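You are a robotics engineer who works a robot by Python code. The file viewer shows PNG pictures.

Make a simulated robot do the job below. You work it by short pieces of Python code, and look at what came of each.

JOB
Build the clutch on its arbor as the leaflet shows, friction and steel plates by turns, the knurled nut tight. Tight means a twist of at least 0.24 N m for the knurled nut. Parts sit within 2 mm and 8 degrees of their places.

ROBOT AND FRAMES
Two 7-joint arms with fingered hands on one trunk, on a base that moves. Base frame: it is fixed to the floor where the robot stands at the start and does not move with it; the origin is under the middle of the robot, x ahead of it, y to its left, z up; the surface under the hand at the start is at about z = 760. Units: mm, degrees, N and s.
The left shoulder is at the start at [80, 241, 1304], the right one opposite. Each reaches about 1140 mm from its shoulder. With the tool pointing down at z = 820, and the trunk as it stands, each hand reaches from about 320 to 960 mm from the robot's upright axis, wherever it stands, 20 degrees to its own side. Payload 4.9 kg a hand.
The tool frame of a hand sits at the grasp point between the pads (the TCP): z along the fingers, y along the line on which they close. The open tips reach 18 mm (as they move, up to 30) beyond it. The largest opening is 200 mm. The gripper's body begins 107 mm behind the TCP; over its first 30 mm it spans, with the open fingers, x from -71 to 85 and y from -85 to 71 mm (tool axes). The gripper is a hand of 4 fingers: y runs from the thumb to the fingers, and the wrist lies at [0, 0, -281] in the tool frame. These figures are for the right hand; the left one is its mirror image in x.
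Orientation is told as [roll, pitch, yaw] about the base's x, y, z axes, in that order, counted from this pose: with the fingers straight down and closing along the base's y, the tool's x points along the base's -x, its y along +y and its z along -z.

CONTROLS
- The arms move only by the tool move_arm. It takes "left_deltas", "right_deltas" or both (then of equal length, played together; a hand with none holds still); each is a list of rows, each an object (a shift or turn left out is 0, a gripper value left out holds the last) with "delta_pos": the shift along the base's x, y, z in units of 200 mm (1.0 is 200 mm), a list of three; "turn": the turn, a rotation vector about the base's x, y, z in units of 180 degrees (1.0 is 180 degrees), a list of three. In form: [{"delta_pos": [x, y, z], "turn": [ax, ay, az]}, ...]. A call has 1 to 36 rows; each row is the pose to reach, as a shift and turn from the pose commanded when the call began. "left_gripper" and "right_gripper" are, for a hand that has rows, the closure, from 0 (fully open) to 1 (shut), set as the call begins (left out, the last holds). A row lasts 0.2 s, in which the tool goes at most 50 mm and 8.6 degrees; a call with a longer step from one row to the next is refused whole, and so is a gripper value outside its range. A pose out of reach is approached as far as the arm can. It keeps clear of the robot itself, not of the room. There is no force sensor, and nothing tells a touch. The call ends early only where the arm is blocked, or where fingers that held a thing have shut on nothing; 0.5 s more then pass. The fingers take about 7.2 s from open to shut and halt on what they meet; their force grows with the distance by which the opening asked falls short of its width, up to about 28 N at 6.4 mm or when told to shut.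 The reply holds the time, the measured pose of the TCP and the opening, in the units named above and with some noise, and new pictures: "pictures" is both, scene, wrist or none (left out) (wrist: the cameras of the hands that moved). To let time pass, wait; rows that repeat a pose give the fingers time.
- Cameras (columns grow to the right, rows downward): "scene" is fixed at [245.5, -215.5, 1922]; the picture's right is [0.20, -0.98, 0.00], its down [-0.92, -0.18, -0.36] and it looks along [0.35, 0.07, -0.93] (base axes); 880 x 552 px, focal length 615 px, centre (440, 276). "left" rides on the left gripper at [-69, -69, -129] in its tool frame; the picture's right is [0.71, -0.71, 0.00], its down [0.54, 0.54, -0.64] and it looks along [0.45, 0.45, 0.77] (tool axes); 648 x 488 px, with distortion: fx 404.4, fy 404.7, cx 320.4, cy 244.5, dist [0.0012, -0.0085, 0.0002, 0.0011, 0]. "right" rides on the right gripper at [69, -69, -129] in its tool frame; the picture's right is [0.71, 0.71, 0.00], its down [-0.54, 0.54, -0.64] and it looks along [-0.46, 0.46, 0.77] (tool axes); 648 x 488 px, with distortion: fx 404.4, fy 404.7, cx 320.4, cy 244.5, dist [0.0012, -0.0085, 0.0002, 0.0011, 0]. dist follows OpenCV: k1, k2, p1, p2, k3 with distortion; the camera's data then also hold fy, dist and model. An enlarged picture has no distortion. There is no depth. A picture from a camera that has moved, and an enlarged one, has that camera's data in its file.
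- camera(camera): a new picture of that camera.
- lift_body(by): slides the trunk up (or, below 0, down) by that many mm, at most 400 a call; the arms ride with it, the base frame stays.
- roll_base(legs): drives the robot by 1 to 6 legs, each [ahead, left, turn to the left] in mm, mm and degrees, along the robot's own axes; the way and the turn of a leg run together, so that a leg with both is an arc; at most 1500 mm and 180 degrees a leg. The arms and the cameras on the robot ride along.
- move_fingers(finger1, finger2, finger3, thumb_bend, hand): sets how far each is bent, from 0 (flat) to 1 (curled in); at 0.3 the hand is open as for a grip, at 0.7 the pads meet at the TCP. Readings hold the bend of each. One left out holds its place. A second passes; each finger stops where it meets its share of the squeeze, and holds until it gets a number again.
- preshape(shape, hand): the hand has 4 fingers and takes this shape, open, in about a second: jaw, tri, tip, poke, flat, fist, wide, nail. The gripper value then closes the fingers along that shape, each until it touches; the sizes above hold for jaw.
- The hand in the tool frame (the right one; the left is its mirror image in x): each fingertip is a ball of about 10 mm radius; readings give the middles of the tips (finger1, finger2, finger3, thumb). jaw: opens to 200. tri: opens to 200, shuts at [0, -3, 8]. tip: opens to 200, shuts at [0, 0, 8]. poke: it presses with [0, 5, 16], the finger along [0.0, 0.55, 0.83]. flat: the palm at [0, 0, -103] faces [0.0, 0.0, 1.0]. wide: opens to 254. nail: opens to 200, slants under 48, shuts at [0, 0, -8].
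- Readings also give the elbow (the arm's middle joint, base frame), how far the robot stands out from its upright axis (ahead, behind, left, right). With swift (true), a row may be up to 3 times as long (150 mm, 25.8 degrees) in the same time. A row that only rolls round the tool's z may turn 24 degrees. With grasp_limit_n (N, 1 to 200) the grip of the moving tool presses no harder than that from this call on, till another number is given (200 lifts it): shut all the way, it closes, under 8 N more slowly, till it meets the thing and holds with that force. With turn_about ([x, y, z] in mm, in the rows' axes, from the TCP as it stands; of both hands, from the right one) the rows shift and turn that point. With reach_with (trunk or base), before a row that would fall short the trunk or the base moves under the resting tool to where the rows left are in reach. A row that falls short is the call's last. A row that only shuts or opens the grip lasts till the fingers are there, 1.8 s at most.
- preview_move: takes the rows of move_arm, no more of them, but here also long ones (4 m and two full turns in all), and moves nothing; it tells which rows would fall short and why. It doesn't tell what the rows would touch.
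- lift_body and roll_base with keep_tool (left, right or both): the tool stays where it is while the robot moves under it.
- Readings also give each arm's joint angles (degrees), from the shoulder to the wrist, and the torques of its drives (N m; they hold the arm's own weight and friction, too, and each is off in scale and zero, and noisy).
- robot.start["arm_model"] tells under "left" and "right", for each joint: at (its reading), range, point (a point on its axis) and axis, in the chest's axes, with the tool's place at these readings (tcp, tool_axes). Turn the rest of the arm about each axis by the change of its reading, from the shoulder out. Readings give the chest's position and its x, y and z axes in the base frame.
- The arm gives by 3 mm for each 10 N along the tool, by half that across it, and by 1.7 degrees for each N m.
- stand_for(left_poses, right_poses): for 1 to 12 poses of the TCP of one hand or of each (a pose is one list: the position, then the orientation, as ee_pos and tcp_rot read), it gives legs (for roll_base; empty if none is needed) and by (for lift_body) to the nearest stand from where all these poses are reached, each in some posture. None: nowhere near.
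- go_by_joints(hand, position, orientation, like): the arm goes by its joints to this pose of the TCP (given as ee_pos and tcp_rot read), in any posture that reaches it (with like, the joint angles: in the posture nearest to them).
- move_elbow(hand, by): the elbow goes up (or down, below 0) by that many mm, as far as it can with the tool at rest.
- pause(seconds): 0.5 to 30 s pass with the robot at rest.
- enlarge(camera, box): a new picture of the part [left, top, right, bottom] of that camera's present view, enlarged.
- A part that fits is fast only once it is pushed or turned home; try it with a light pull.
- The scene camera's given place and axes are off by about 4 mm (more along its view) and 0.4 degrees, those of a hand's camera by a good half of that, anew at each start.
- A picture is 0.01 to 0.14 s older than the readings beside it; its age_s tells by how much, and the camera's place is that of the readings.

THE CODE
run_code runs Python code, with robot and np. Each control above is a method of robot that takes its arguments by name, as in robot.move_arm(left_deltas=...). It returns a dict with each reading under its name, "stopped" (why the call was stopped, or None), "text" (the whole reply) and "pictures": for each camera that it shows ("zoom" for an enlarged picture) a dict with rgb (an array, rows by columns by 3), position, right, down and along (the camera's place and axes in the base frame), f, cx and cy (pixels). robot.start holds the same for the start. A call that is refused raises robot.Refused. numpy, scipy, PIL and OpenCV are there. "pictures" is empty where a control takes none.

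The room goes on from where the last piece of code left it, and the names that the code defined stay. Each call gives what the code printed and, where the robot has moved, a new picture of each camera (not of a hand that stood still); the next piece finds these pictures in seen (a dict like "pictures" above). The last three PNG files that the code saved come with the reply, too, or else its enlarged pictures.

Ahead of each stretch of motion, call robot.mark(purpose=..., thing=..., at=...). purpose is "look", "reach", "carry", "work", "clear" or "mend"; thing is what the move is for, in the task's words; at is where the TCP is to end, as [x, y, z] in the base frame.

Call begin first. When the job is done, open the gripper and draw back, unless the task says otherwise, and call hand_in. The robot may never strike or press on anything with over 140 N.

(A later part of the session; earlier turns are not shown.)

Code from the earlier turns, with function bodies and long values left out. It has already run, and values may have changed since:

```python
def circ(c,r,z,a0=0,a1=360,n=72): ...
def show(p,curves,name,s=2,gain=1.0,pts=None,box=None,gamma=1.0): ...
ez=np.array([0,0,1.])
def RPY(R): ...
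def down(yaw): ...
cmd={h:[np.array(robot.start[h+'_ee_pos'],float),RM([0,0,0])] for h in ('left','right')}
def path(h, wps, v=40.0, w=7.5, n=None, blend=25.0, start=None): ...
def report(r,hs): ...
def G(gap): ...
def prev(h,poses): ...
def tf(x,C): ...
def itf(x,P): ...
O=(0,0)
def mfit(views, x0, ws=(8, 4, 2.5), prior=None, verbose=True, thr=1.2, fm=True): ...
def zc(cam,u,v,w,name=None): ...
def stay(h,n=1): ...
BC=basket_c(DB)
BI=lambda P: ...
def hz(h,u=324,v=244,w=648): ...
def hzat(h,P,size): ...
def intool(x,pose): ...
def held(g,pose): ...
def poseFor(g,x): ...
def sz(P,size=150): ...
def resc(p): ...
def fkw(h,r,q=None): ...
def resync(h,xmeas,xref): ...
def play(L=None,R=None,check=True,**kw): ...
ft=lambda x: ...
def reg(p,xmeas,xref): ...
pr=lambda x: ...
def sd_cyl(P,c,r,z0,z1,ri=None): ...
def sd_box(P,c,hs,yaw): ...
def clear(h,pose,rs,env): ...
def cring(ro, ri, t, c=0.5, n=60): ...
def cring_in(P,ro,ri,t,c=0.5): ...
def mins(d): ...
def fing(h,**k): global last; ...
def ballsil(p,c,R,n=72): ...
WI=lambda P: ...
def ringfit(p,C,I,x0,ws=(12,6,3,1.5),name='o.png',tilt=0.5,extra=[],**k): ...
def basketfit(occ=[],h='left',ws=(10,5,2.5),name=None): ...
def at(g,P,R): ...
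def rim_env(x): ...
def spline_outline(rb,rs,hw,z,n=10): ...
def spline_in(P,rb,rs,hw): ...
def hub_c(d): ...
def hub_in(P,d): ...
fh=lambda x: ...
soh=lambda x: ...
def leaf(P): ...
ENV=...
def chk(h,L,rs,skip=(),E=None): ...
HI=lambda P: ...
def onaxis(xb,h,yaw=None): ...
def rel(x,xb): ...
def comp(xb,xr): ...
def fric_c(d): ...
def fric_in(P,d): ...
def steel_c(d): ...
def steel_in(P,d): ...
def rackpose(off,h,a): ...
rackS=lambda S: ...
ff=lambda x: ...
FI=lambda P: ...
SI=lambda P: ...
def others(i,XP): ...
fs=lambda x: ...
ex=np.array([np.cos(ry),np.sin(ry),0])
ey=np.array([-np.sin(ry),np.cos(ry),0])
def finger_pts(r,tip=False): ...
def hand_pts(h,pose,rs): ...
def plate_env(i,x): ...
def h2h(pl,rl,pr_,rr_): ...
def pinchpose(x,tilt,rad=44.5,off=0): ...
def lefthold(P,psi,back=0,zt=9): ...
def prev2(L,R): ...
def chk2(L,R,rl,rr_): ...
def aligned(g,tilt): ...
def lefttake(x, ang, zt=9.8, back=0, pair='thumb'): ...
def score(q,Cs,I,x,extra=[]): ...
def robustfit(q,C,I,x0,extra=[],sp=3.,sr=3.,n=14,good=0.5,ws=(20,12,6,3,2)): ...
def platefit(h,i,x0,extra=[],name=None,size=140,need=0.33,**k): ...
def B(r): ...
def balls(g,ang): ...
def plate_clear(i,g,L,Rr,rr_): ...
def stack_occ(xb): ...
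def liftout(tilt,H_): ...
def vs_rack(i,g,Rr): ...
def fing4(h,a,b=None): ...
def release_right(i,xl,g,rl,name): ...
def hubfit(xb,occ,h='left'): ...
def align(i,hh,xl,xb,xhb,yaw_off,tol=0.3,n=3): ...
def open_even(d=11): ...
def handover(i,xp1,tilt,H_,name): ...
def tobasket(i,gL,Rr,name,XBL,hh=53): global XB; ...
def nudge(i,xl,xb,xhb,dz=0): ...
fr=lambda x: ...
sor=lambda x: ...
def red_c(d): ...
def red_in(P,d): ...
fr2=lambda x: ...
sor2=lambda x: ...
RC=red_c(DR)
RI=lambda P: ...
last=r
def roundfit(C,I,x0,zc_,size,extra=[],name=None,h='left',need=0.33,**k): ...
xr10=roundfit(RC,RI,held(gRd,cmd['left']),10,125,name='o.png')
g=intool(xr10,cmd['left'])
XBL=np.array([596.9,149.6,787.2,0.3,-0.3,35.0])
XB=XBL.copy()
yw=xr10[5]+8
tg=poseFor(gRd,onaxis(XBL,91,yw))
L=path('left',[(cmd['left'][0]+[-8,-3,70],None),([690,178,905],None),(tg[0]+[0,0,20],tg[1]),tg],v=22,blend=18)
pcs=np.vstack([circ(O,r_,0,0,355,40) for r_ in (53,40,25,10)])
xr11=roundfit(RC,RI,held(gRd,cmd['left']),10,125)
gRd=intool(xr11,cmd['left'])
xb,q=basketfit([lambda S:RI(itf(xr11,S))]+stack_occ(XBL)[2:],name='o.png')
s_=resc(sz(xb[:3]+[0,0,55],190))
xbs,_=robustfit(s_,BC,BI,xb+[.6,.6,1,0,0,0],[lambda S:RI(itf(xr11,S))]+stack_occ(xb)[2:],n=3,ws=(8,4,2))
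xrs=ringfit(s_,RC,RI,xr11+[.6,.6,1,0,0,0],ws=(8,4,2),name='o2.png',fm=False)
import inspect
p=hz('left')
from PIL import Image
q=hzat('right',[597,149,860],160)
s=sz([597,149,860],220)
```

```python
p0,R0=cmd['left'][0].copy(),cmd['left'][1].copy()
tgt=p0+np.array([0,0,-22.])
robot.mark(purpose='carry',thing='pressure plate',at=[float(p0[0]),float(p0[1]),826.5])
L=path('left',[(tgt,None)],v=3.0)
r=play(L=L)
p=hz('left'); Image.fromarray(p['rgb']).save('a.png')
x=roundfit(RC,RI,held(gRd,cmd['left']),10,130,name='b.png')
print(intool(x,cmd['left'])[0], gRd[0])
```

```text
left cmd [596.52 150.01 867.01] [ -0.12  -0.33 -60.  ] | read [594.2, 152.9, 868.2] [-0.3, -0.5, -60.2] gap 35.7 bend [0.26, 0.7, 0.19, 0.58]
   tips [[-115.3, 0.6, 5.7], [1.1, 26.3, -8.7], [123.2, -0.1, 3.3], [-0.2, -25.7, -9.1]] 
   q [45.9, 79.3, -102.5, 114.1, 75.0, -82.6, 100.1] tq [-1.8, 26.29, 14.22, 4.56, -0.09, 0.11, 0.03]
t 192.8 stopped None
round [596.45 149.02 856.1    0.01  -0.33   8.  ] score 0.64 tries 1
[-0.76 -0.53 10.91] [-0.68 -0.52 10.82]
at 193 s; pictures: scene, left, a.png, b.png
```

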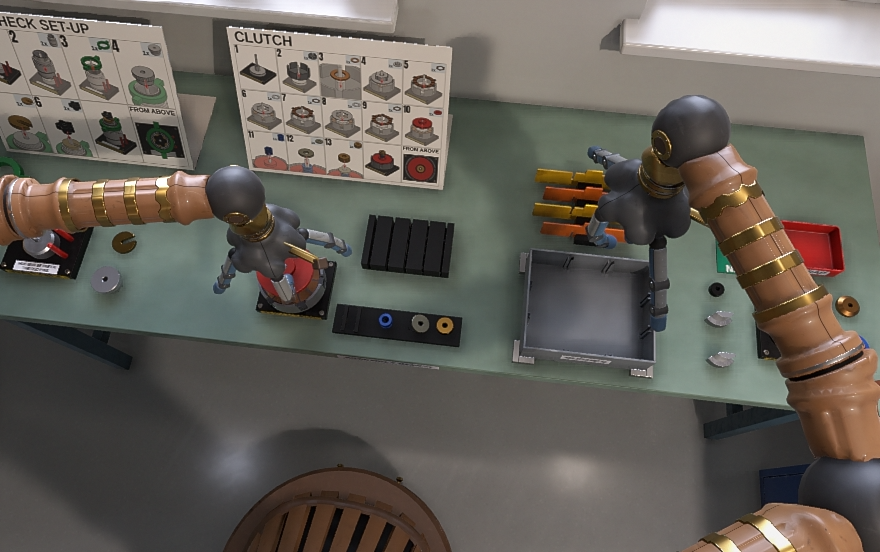

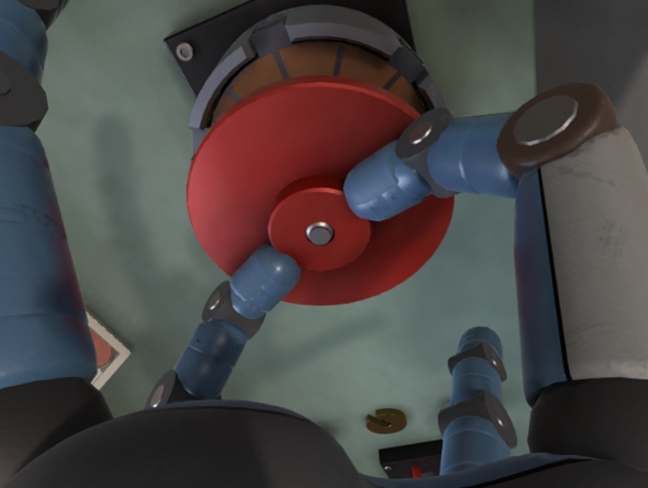

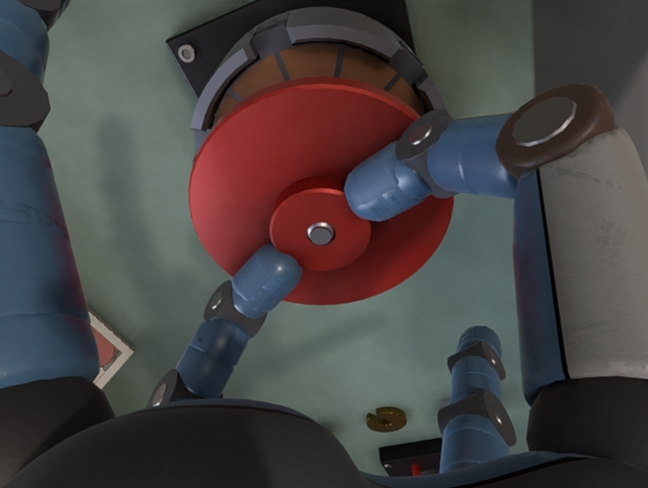

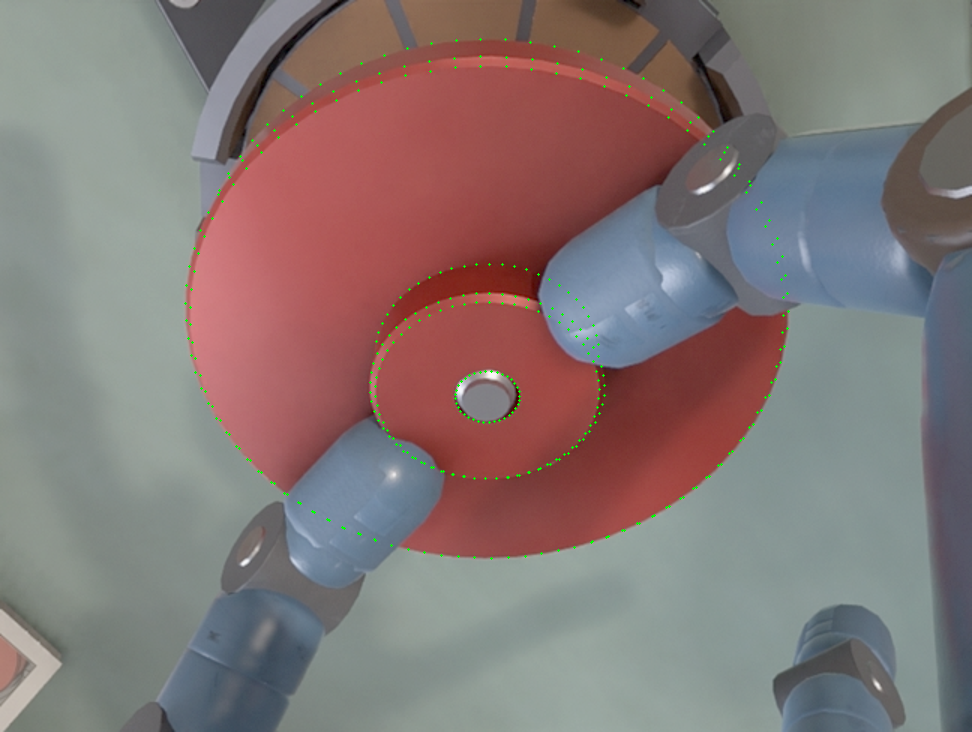

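```python
tgt=np.array([596.7,150.15,827.0])
L=path('left',[(tgt+[0,0,10],None)],v=8.0)[:-1]
L+=[(tgt+[0,0,d],cmd['left'][1]) for d in (8,4.5,2,0.6,0)]
print([round(q[0][2],1) for q in L])
r=play(L=L)
x=roundfit(RC,RI,held(gRd,cmd['left']),10,150,name='b.png')
print(intool(x,cmd['left'])[0], gRd[0]); xr12=x
q=hzat('right',[597,149,830],160)
Image.fromarray(q['rgb']).save('c.png')
```

```text
[np.float64(863.1), np.float64(855.3), np.float64(847.5), np.float64(839.7), np.float64(835.0), np.float64(831.5), np.float64(829.0), np.float64(827.6), np.float64(827.0)]
left cmd [596.7  150.15 827.  ] [ -0.12  -0.33 -60.  ] | read [595.2, 152.4, 829.3] [-0.3, -0.5, -60.2] gap 35.3 bend [0.26, 0.7, 0.19, 0.58]
   tips [[-115.3, 0.6, 5.7], [1.0, 26.1, -8.9], [123.2, -0.1, 3.3], [-0.2, -25.7, -9.1]] 
   q [45.5, 77.0, -105.7, 111.9, 71.7, -80.2, 99.5] tq [-1.36, 25.65, 13.36, 6.0, 0.01, 0.18, 0.02]
t 194.7 stopped None
round [596.5  149.34 815.95   0.15   0.17   8.  ] score 0.53 tries 16
[-0.54 -0.55 11.05] [-0.68 -0.52 10.82]
at 195 s; pictures: scene, left, b.png, c.png
```

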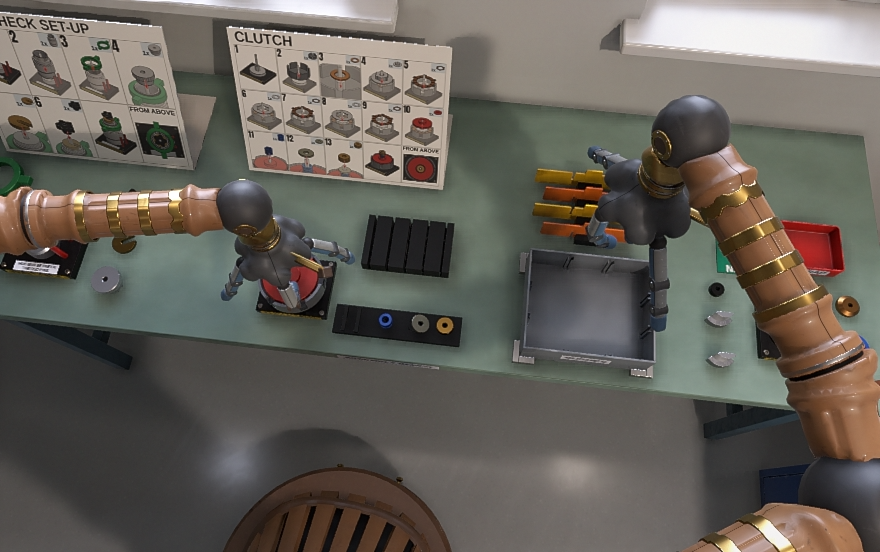

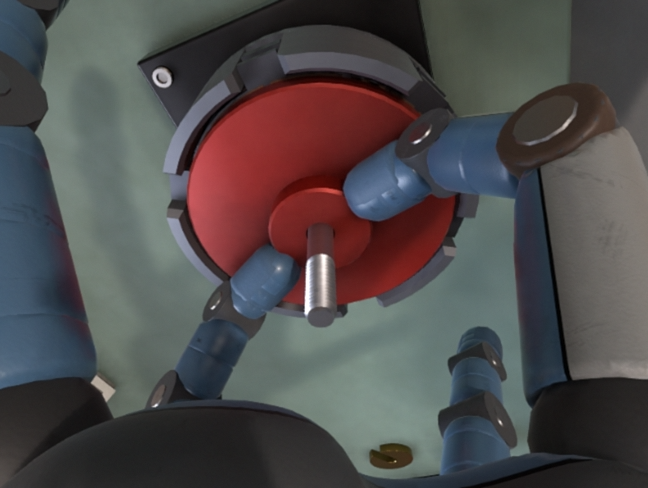

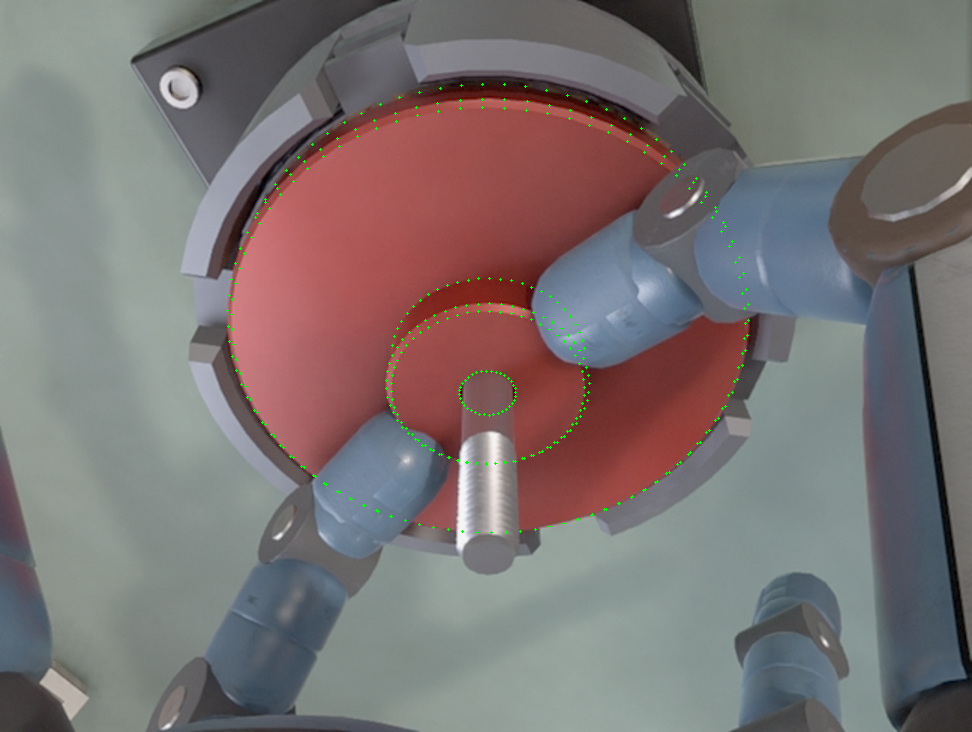

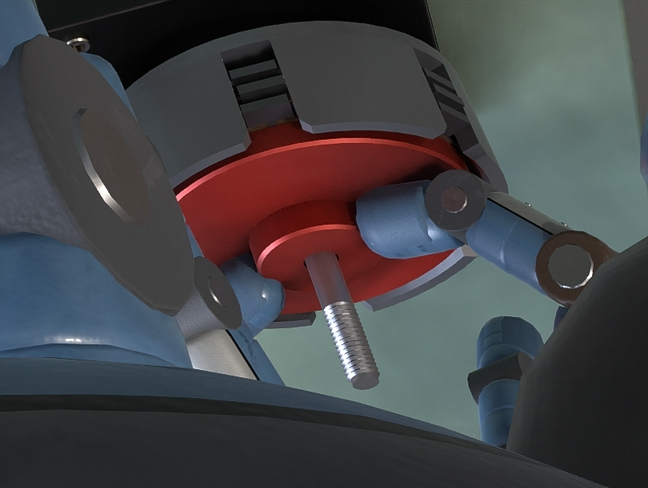

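```python
print(XB)
occR=lambda S: RI(itf(xr12,S))
xb,q=basketfit(stack_occ(xb)+[occR],name='a.png')
print(xb, rel(xr12,xb))
```

```text
[596.9 149.6 787.2   0.3  -0.3  35. ]
fit [596.56 149.05 786.66   0.15  -0.26  35.14] n 153 med 0.16 
  sd [0.02 0.02 0.03 0.03 0.03 0.02]
[596.56 149.05 786.66   0.15  -0.26  35.14] [  0.28   0.26  29.29   0.25   0.36 -27.14]
at 195 s; pictures: a.png
```

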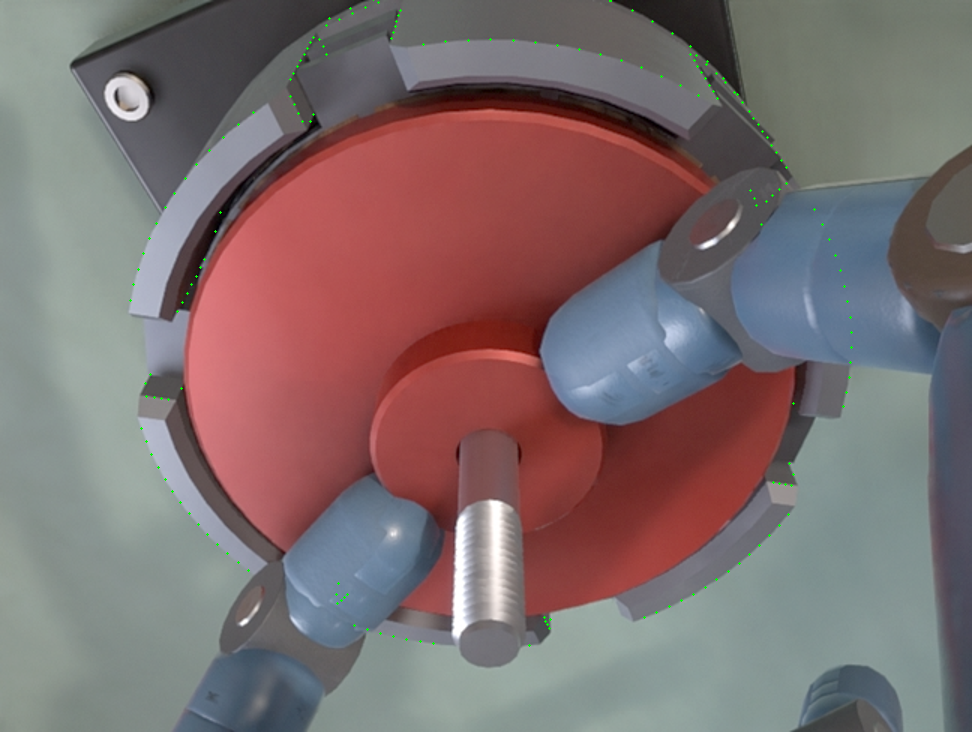

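```python
p0,R0=cmd['left'][0].copy(),cmd['left'][1].copy()
robot.mark(purpose='clear',thing='pressure plate',at=[596.7,150.1,905.0])
r=play(L=[(p0+[0,0,-0.6],R0)]*2,lg=G(46))
L=path('left',[(np.array([596.7,150.1,905.]),None)],v=25.)
r=play(L=L)
r=robot.preshape(shape='jaw',hand='left'); last=r; report(r,['left'])
x=roundfit(RC,RI,xr12,10,150,name='b.png'); xr13=x
occR=lambda S: RI(itf(xr13,S))
xb,q=basketfit(stack_occ(xb)+[occR],name='a.png')
print(rel(xr13,xb))
```

```text
left cmd [596.7  150.15 826.4 ] [ -0.12  -0.33 -60.  ] | read [594.8, 152.5, 828.9] [-0.3, -0.5, -60.2] gap 48.3 bend [0.23, 0.66, 0.19, 0.56]
   tips [[-121.6, 0.1, 2.8], [1.1, 33.2, -9.3], [124.2, 0.3, 3.2], [-0.3, -32.1, -9.2]] 
   q [45.5, 76.9, -105.8, 111.9, 71.7, -80.1, 99.5] tq [-1.9, 25.77, 13.0, 4.97, -0.13, 0.05, 0.01]
t 196.1 stopped None
left cmd [596.7 150.1 905. ] [ -0.12  -0.33 -60.  ] | read [594.6, 152.4, 907.4] [-0.2, -0.3, -60.1] gap 47.5 bend [0.0, 0.66, 0.0, 0.56]
   tips [[-143.6, 0.4, -11.0], [0.9, 31.2, -7.6], [143.4, 0.0, -12.1], [0.4, -33.5, -7.3]] 
   q [46.0, 81.6, -99.4, 115.7, 78.2, -84.7, 100.7] tq [-2.31, 25.93, 13.22, 4.02, 0.05, 0.0, -0.01]
t 197.6 stopped None
left cmd [596.7 150.1 905. ] [ -0.12  -0.33 -60.  ] | read [594.5, 152.4, 907.2] [-0.2, -0.5, -60.1] gap 192.0 bend [0.29, 0.31, 0.3, 0.32]
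   tips [[-110.4, 0.2, 8.7], [-0.3, 106.4, 9.3], [110.7, -0.2, 8.2], [0.1, -107.8, 7.7]] 
   q [46.0, 81.6, -99.4, 115.7, 78.2, -84.7, 100.7] tq [-2.02, 26.09, 13.58, 4.27, 0.01, 0.07, 0.05]
t 198.5 stopped None
round [597.37 149.56 816.28   0.31  -0.34   8.  ] score 0.65 tries 1
fit [597.54 149.28 787.27   0.16  -0.26  35.2 ] n 130 med 0.13 
  sd [0.03 0.03 0.04 0.04 0.05 0.02]
[  0.17   0.31  29.01   0.08  -0.15 -27.2 ]
at 199 s; pictures: scene, left, b.png, a.png
```

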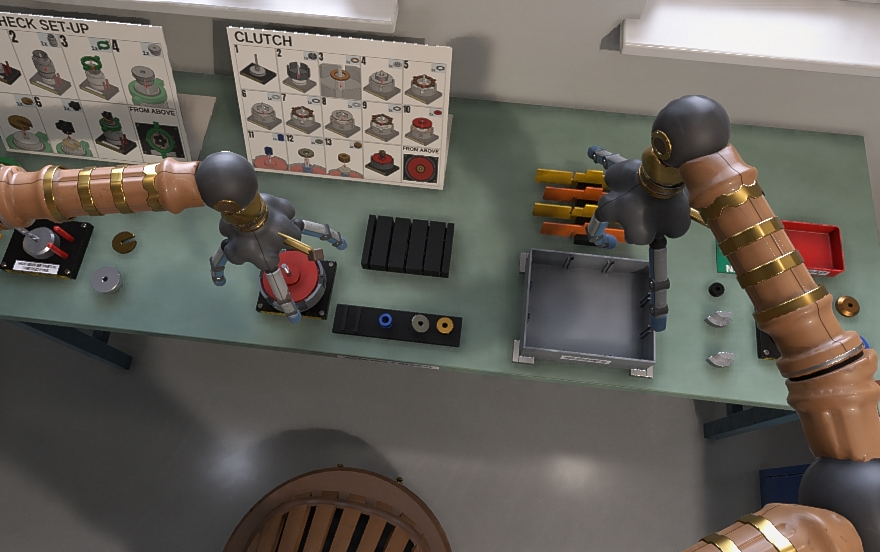

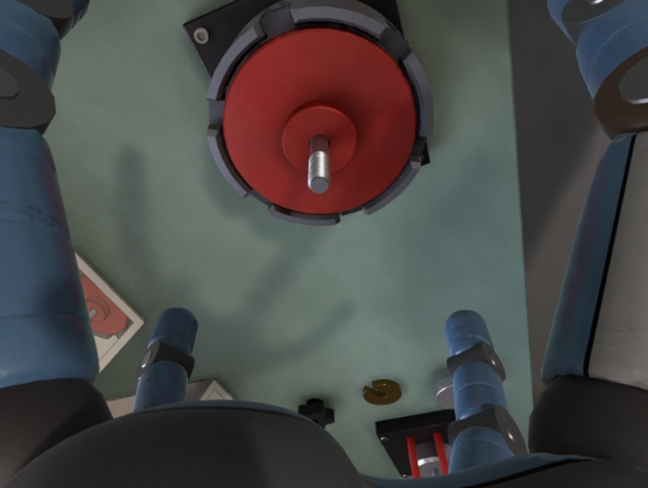

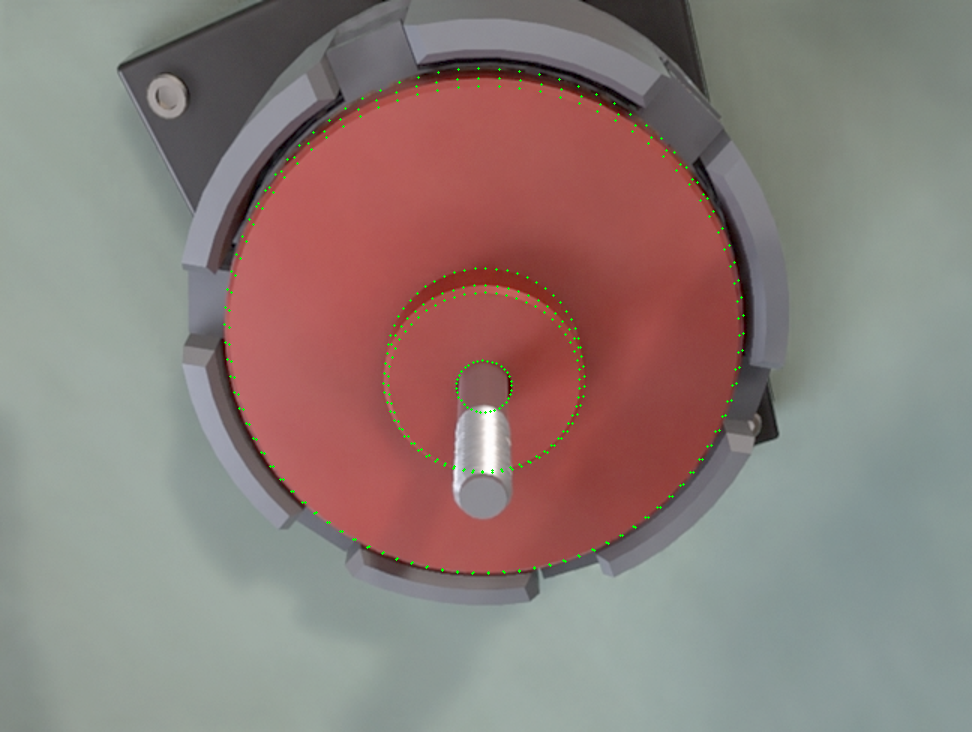

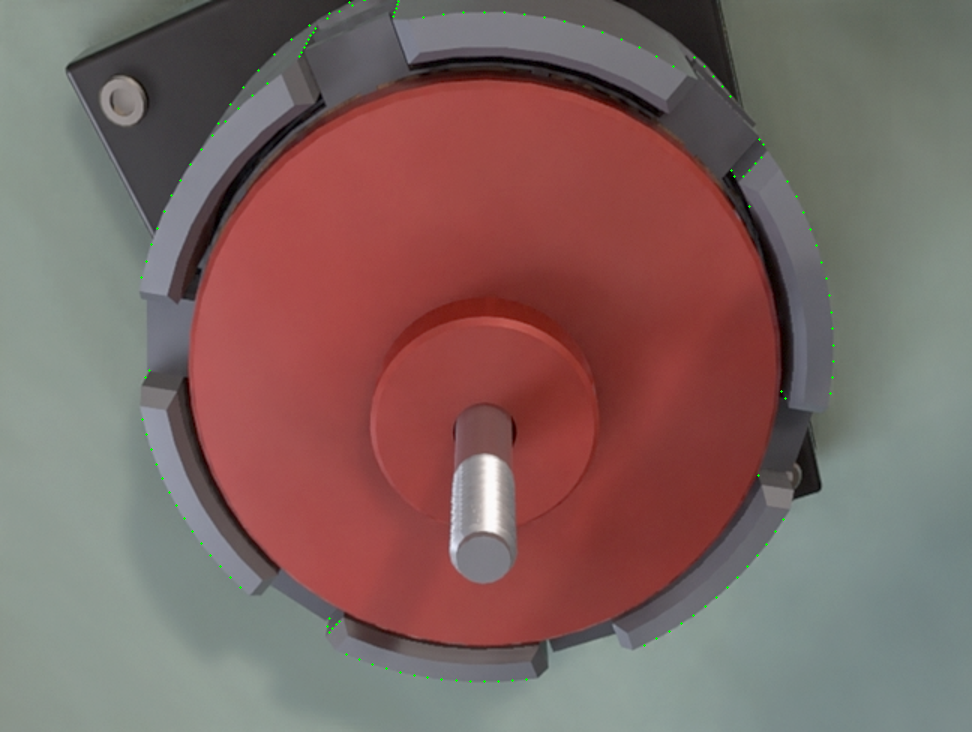

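```python
q=zc('scene',305,158,140); Image.fromarray(q['rgb']).save('a.png')
q=zc('scene',395,164,100); Image.fromarray(q['rgb']).save('b.png')
q=hzat('right',[567,-100,775],110); Image.fromarray(q['rgb']).save('c.png')
Rs=down(-45)
L=path('left',[(np.array([585,90,915.]),None),(np.array([560,-42.5,885.]),Rs),(np.array([560,-42.5,815.]),None)],n=28,v=12,w=2)
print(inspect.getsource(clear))
gap=[max(42,200-28*0.2*(i+1)) for i in range(len(L))]
m={}
for qq,g in zip(L,gap):
    for k,v in mins(clear('left',qq,[10+g/2]*4,{k:v for k,v in ENV.items() if k!='red'})).items(): m[k]=min(m.get(k,999),v)
print(m)
print(prev('left',L))
```

```text
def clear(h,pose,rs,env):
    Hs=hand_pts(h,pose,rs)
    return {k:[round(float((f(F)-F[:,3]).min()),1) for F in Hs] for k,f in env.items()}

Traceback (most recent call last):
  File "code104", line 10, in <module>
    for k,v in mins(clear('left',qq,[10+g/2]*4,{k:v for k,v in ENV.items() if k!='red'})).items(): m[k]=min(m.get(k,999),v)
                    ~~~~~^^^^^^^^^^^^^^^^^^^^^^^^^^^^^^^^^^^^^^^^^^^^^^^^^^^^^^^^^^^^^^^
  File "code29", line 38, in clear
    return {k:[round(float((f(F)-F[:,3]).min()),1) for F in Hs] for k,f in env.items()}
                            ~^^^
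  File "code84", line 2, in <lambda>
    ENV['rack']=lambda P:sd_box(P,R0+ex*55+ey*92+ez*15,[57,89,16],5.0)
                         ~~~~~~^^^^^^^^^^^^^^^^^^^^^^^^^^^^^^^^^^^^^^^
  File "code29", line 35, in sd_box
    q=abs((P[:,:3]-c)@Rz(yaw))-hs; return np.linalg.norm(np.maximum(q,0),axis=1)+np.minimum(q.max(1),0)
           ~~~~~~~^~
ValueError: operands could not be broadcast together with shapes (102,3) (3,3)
at 199 s; pictures: a.png, b.png, c.png
```

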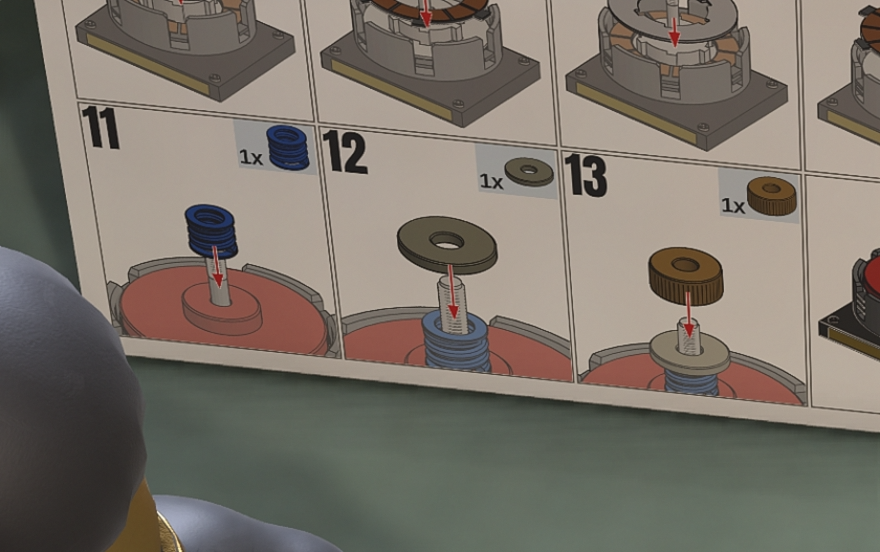

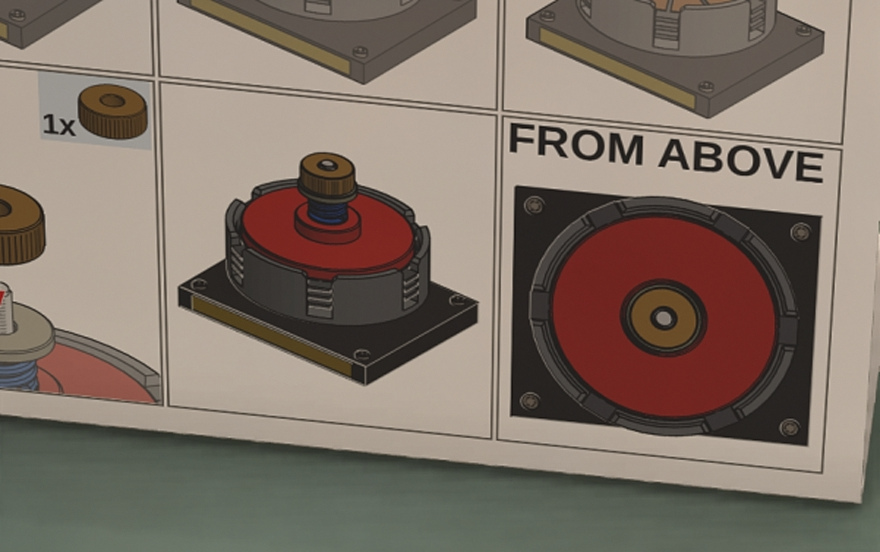

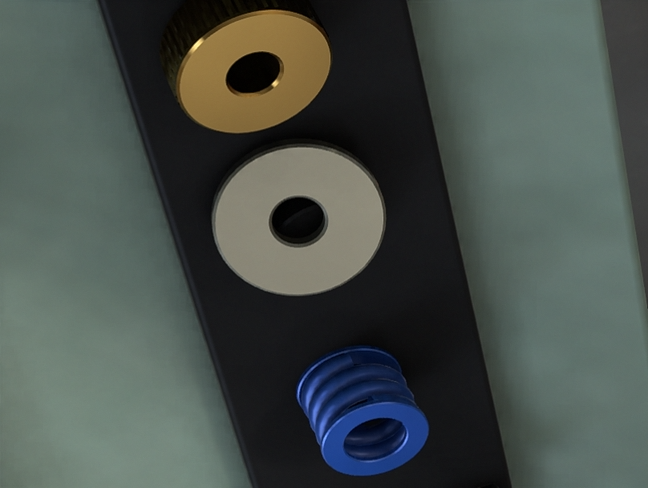

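```python
RACK0=np.array([676.8,-147.5,760.])
ENV['rack']=lambda P:sd_box(P,RACK0+ex*55+ey*92+ez*15,[57,89,16],5.0)
ENV['red']=lambda P:sd_cyl(P,XB,19,788,836.5)
ENV['spring']=lambda P:sd_cyl(P,(560.3,-42.),12.5,765,786)
ENV['tray']=lambda P:sd_box(P,np.array([562,-63,761.]),[30,125,4.5],4.8)
ENV['washer']=lambda P:sd_cyl(P,(569.5,-108.5),18,765,778.5)
ENV['nut']=lambda P:sd_cyl(P,(574,-156.5),16.3,765,783)
def chkg(L,g0,g1,skip=()):
    m={}
    for i,qq in enumerate(L):
        g=g0+np.sign(g1-g0)*min(abs(g1-g0),28*0.2*max(0,i-0.5))
        for k,v in mins(clear('left',qq,[10+g/2]*4,{k:v for k,v in ENV.items() if k not in skip})).items(): m[k]=min(m.get(k,999),v)
    print('clear',{k:v for k,v in m.items() if v<60}); return min(m.values())
Rsp=down(-45)
L=path('left',[(np.array([585,90,915.]),None),(np.array([560,-42.5,880.]),Rsp),(np.array([560,-42.5,818.]),None)],n=28,v=12,w=2)
c=chkg(L,200,42)
assert c>8
robot.mark(purpose='reach',thing='spring',at=[560.,-42.5,788.])
r=play(L=L,lg=G(42))
q=hzat('left',[560,-42,775],70); Image.fromarray(q['rgb']).save('a.png')
```

```text
clear {'basket': 56.1, 'stud': 51.1, 'table': 39.4, 'rack': 56.0, 'tray': 32.5, 'spring': 21.5, 'washer': 29.0}
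left cmd [560.  -42.5 818. ] [  0.   0. -45.] | read [558.1, -40.5, 819.4] [0.0, 0.0, -45.2] gap 42.1 bend [0.62, 0.62, 0.62, 0.62]
   tips [[-30.8, 0.3, 7.8], [1.2, 31.2, 7.4], [31.6, 0.1, 8.1], [0.4, -30.9, 8.4]] 
   q [22.6, 72.9, -102.3, 105.9, 69.8, -83.3, 131.2] tq [-2.06, 26.33, 13.7, 5.63, -0.24, 0.08, 0.07]
t 204.7 stopped None
at 205 s; pictures: scene, left, a.png
```

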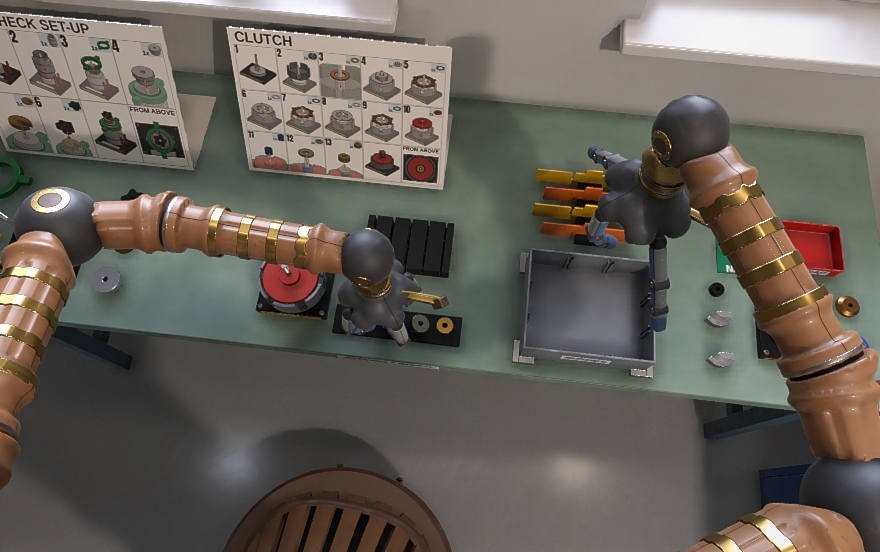

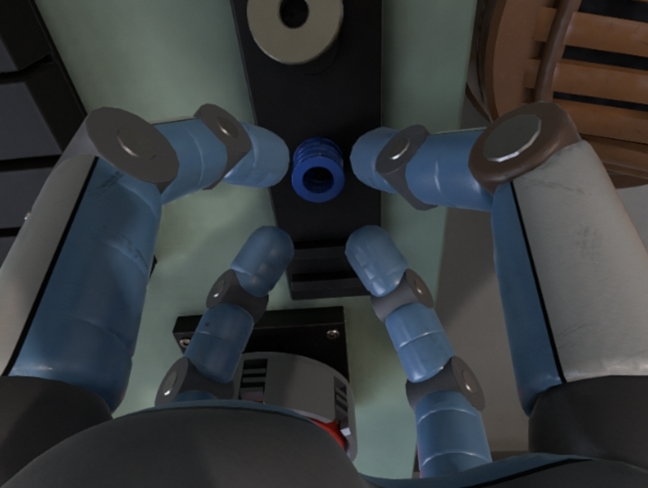

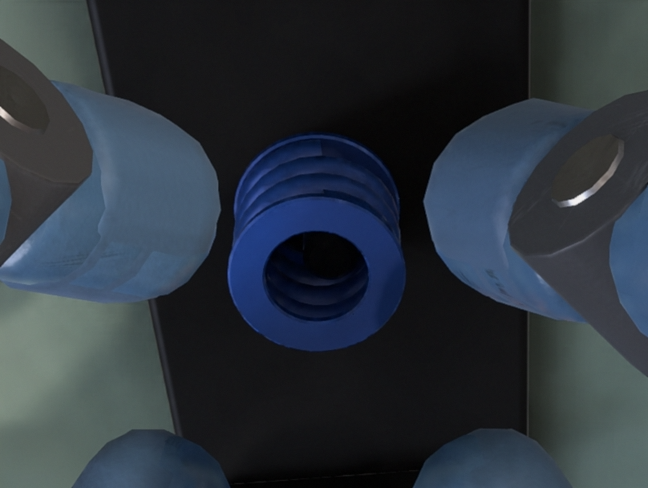

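```python
qS1=hzat('left',[560,-42,777],45)
qW1=hzat('left',[569.5,-104,775],50); Image.fromarray(qW1['rgb']).save('c.png')
qSs=sz([569,-130,777],80)
qSr=hzat('right',[560,-42,777],45)
def SPC(ro=12.2,ri=7.1,H_=20.): return [circ(O,ro,H_,0,360,72),circ(O,ri,H_,0,360,60),circ(O,ro,0,0,360,72)]
def SPI(P,ro=12.2,ri=7.1,H_=20.): return cring_in(P,ro,ri,H_,0.01)
```

```text
at 205 s; pictures: c.png
```

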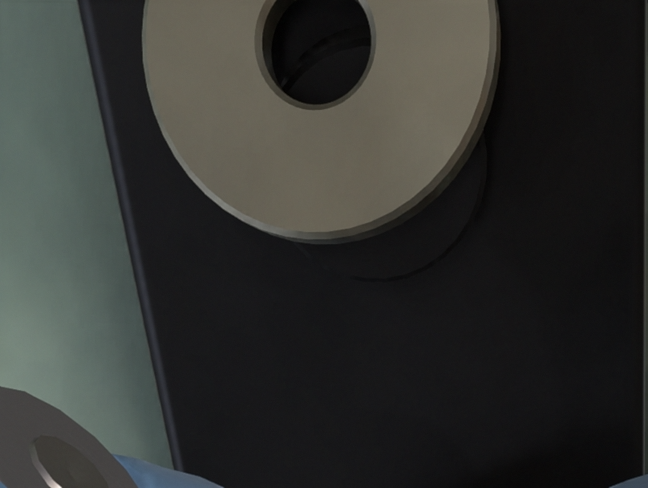

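```python
def springfit(q,x0,name='a.png',free=False):
    x0=np.array(x0,float)
    cam=itf(x0,q['position']); a=np.degrees(np.arctan2(cam[1],cam[0]))
    def f(x):
        ro,ri,Hh=(12.2,x[6],x[7]) if free else SPD
        return [tf(x[:6],c) for c in (circ(O,ro,Hh,a+80,a+280,60),circ(O,ri,Hh,a-85,a+85,40),circ(O,ri,Hh,a+95,a+265,30),circ(O,ro,0,a-75,a+75,50))]
    xx=np.r_[x0,7.1,20] if free else x0
    x=mfit([(q,f,lambda x:[])],xx,ws=(14,8,4,2),prior=lambda x:[(x[5]-x0[5])*20,(x[3]-x0[3])*(20 if free else .5),(x[4]-x0[4])*(20 if free else .5)],fm=False)
    if name: show(q,f(x),name,gamma=.6,s=1.5)
    return x
xs=springfit(qS1,[560.3,-42,765,0.2,-0.2,0],free=True)
```

```text
fit [561.13 -42.88 767.18   0.19  -0.19  -0.     7.12  18.39] n 182 med 0.14 
  sd [0.01 0.04 0.09 0.02 0.02 0.01 0.01 0.03]
at 205 s; pictures: a.png
```

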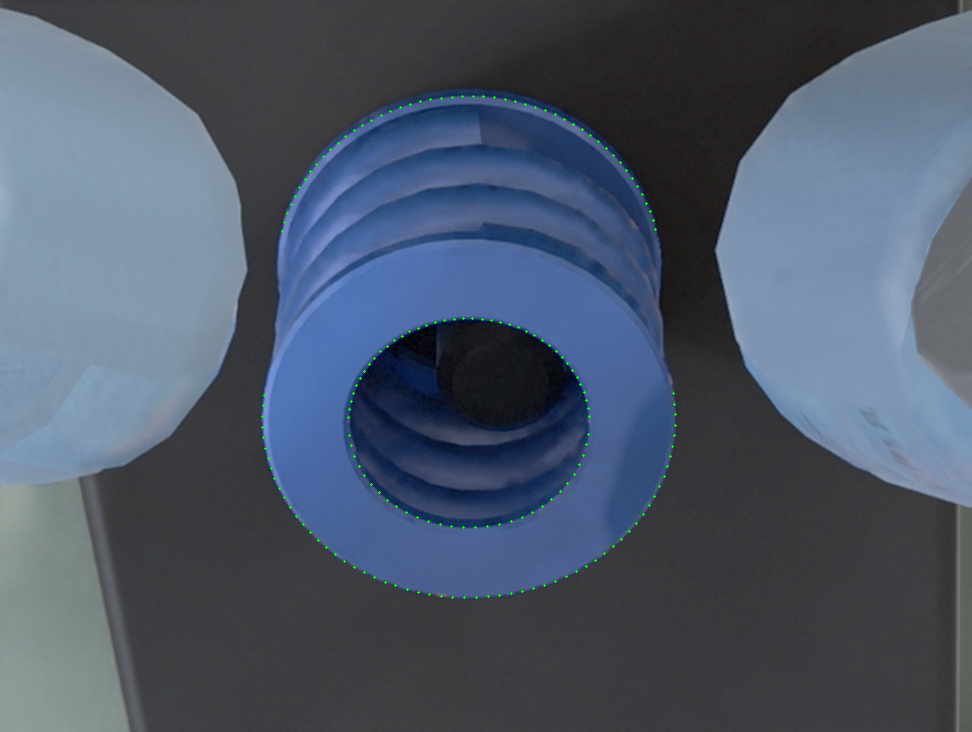

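```python
GC=np.array([-0.9,-0.3,0])
pg=np.array([xs[0],xs[1],789.])-Rsp@GC
L=path('left',[(pg+[0,0,18],None),(pg,None)],v=9.,blend=4)
chkg(L,42,42)
r=play(L=L)
qS2=hzat('left',[561,-43,777],45)
xs2=springfit(qS2,xs[:6],free=True)
p=hz('left',324,244,260); Image.fromarray(p['rgb']).save('b.png')
```

```text
clear {'table': 10.4, 'rack': 49.7, 'tray': 3.5, 'spring': 7.7, 'washer': 14.3, 'nut': 52.1}
left cmd [560.71 -42.03 789.  ] [  0.   0. -45.] | read [558.6, -40.2, 791.9] [0.0, 0.0, -45.2] gap 42.1 bend [0.62, 0.62, 0.62, 0.62]
   tips [[-30.8, 0.3, 7.8], [1.2, 31.2, 7.4], [31.6, 0.1, 8.1], [0.4, -30.9, 8.4]] 
   q [22.3, 71.4, -104.4, 103.9, 68.0, -81.2, 130.5] tq [-2.05, 26.23, 13.45, 6.4, -0.16, 0.2, 0.03]
t 205.9 stopped None
fit [560.96 -42.71 766.76   0.18  -0.18  -0.     7.12  18.38] n 181 med 0.12 
  sd [0.01 0.04 0.08 0.02 0.02 0.01 0.01 0.03]
at 206 s; pictures: scene, left, a.png, b.png
```

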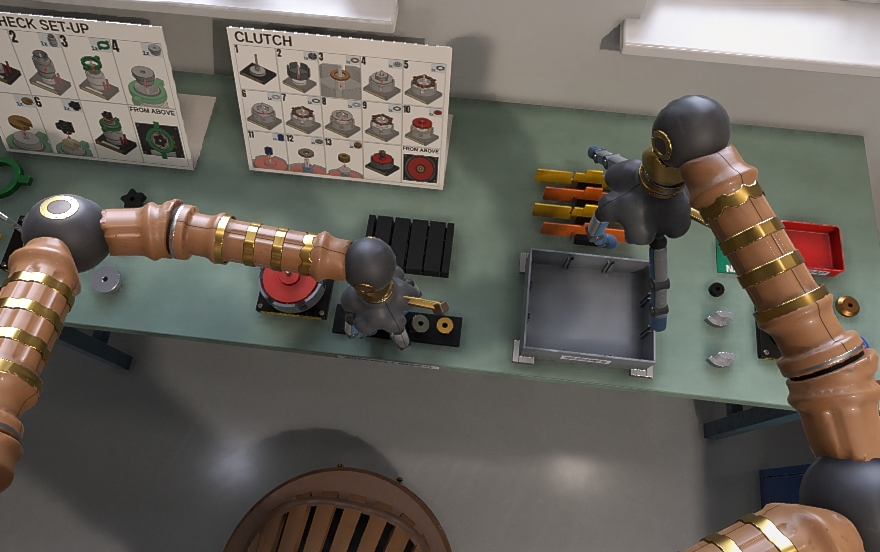

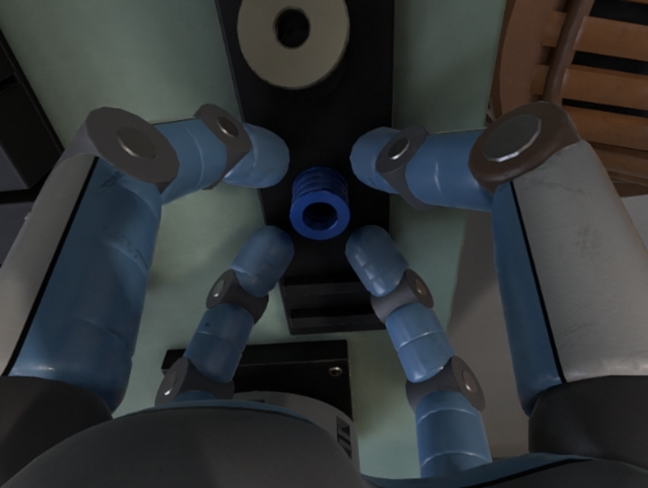

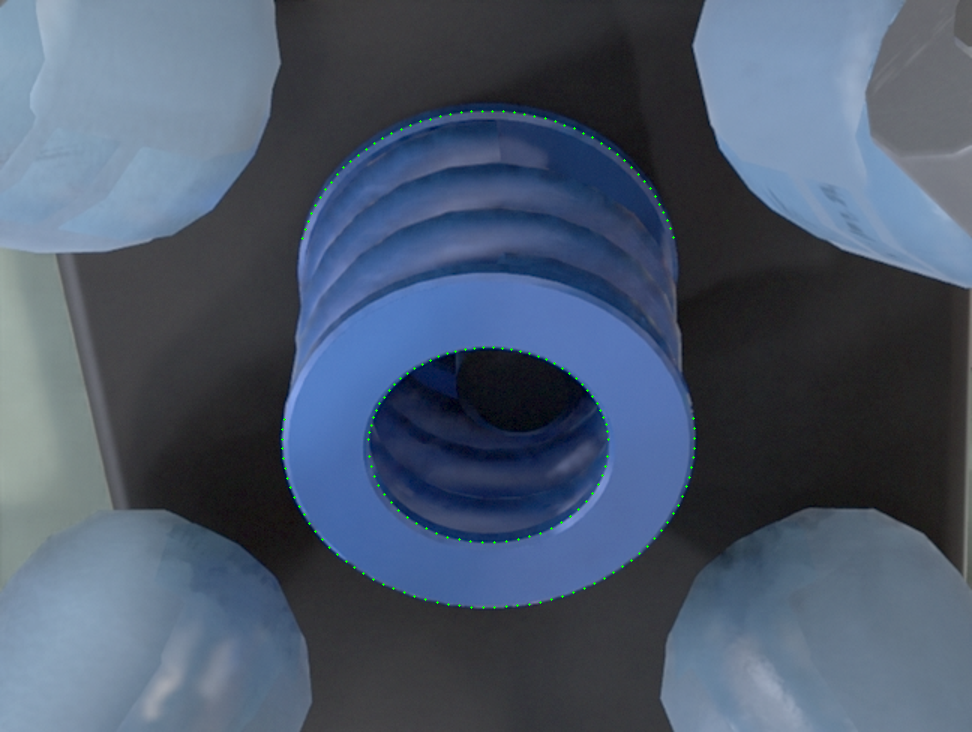

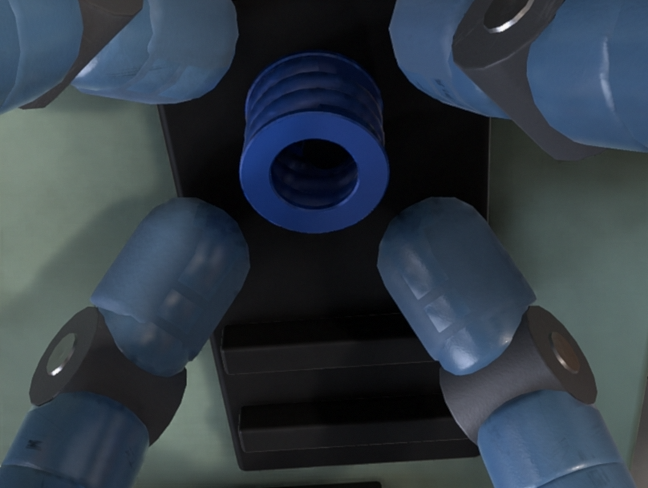

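```python
qW2=hzat('left',[569.5,-108.5,777],50); Image.fromarray(qW2['rgb']).save('c.png')
r=play(L=stay('left',2),lg=G(16),grasp_limit_n=10)
SPD=(12.2,7.12,18.38)
xs3=springfit(hzat('left',[561,-43,777],45),xs2[:6],name='a.png')
gS=intool(xs3,cmd['left']); print(gS[0])
```

```text
left cmd [560.71 -42.03 789.  ] [  0.   0. -45.] | read [558.5, -40.0, 792.1] [0.0, 0.0, -45.2] gap 21.2 bend [0.67, 0.66, 0.66, 0.66]
   tips [[-18.7, -0.2, 6.5], [0.8, 20.4, 7.1], [19.1, 0.8, 8.0], [-0.7, -19.0, 8.0]] 
   q [22.3, 71.4, -104.4, 104.0, 68.0, -81.2, 130.5] tq [-2.3, 26.79, 13.84, 5.55, -0.32, 0.22, 0.02]
t 207.2 stopped None
fit [561.52 -42.3  767.73   0.99  -0.57  -0.  ] n 137 med 0.14 
  sd [0.03 0.03 0.04 0.04 0.09 0.01]
[-0.76  0.38 21.27]
at 207 s; pictures: scene, left, c.png, a.png
```

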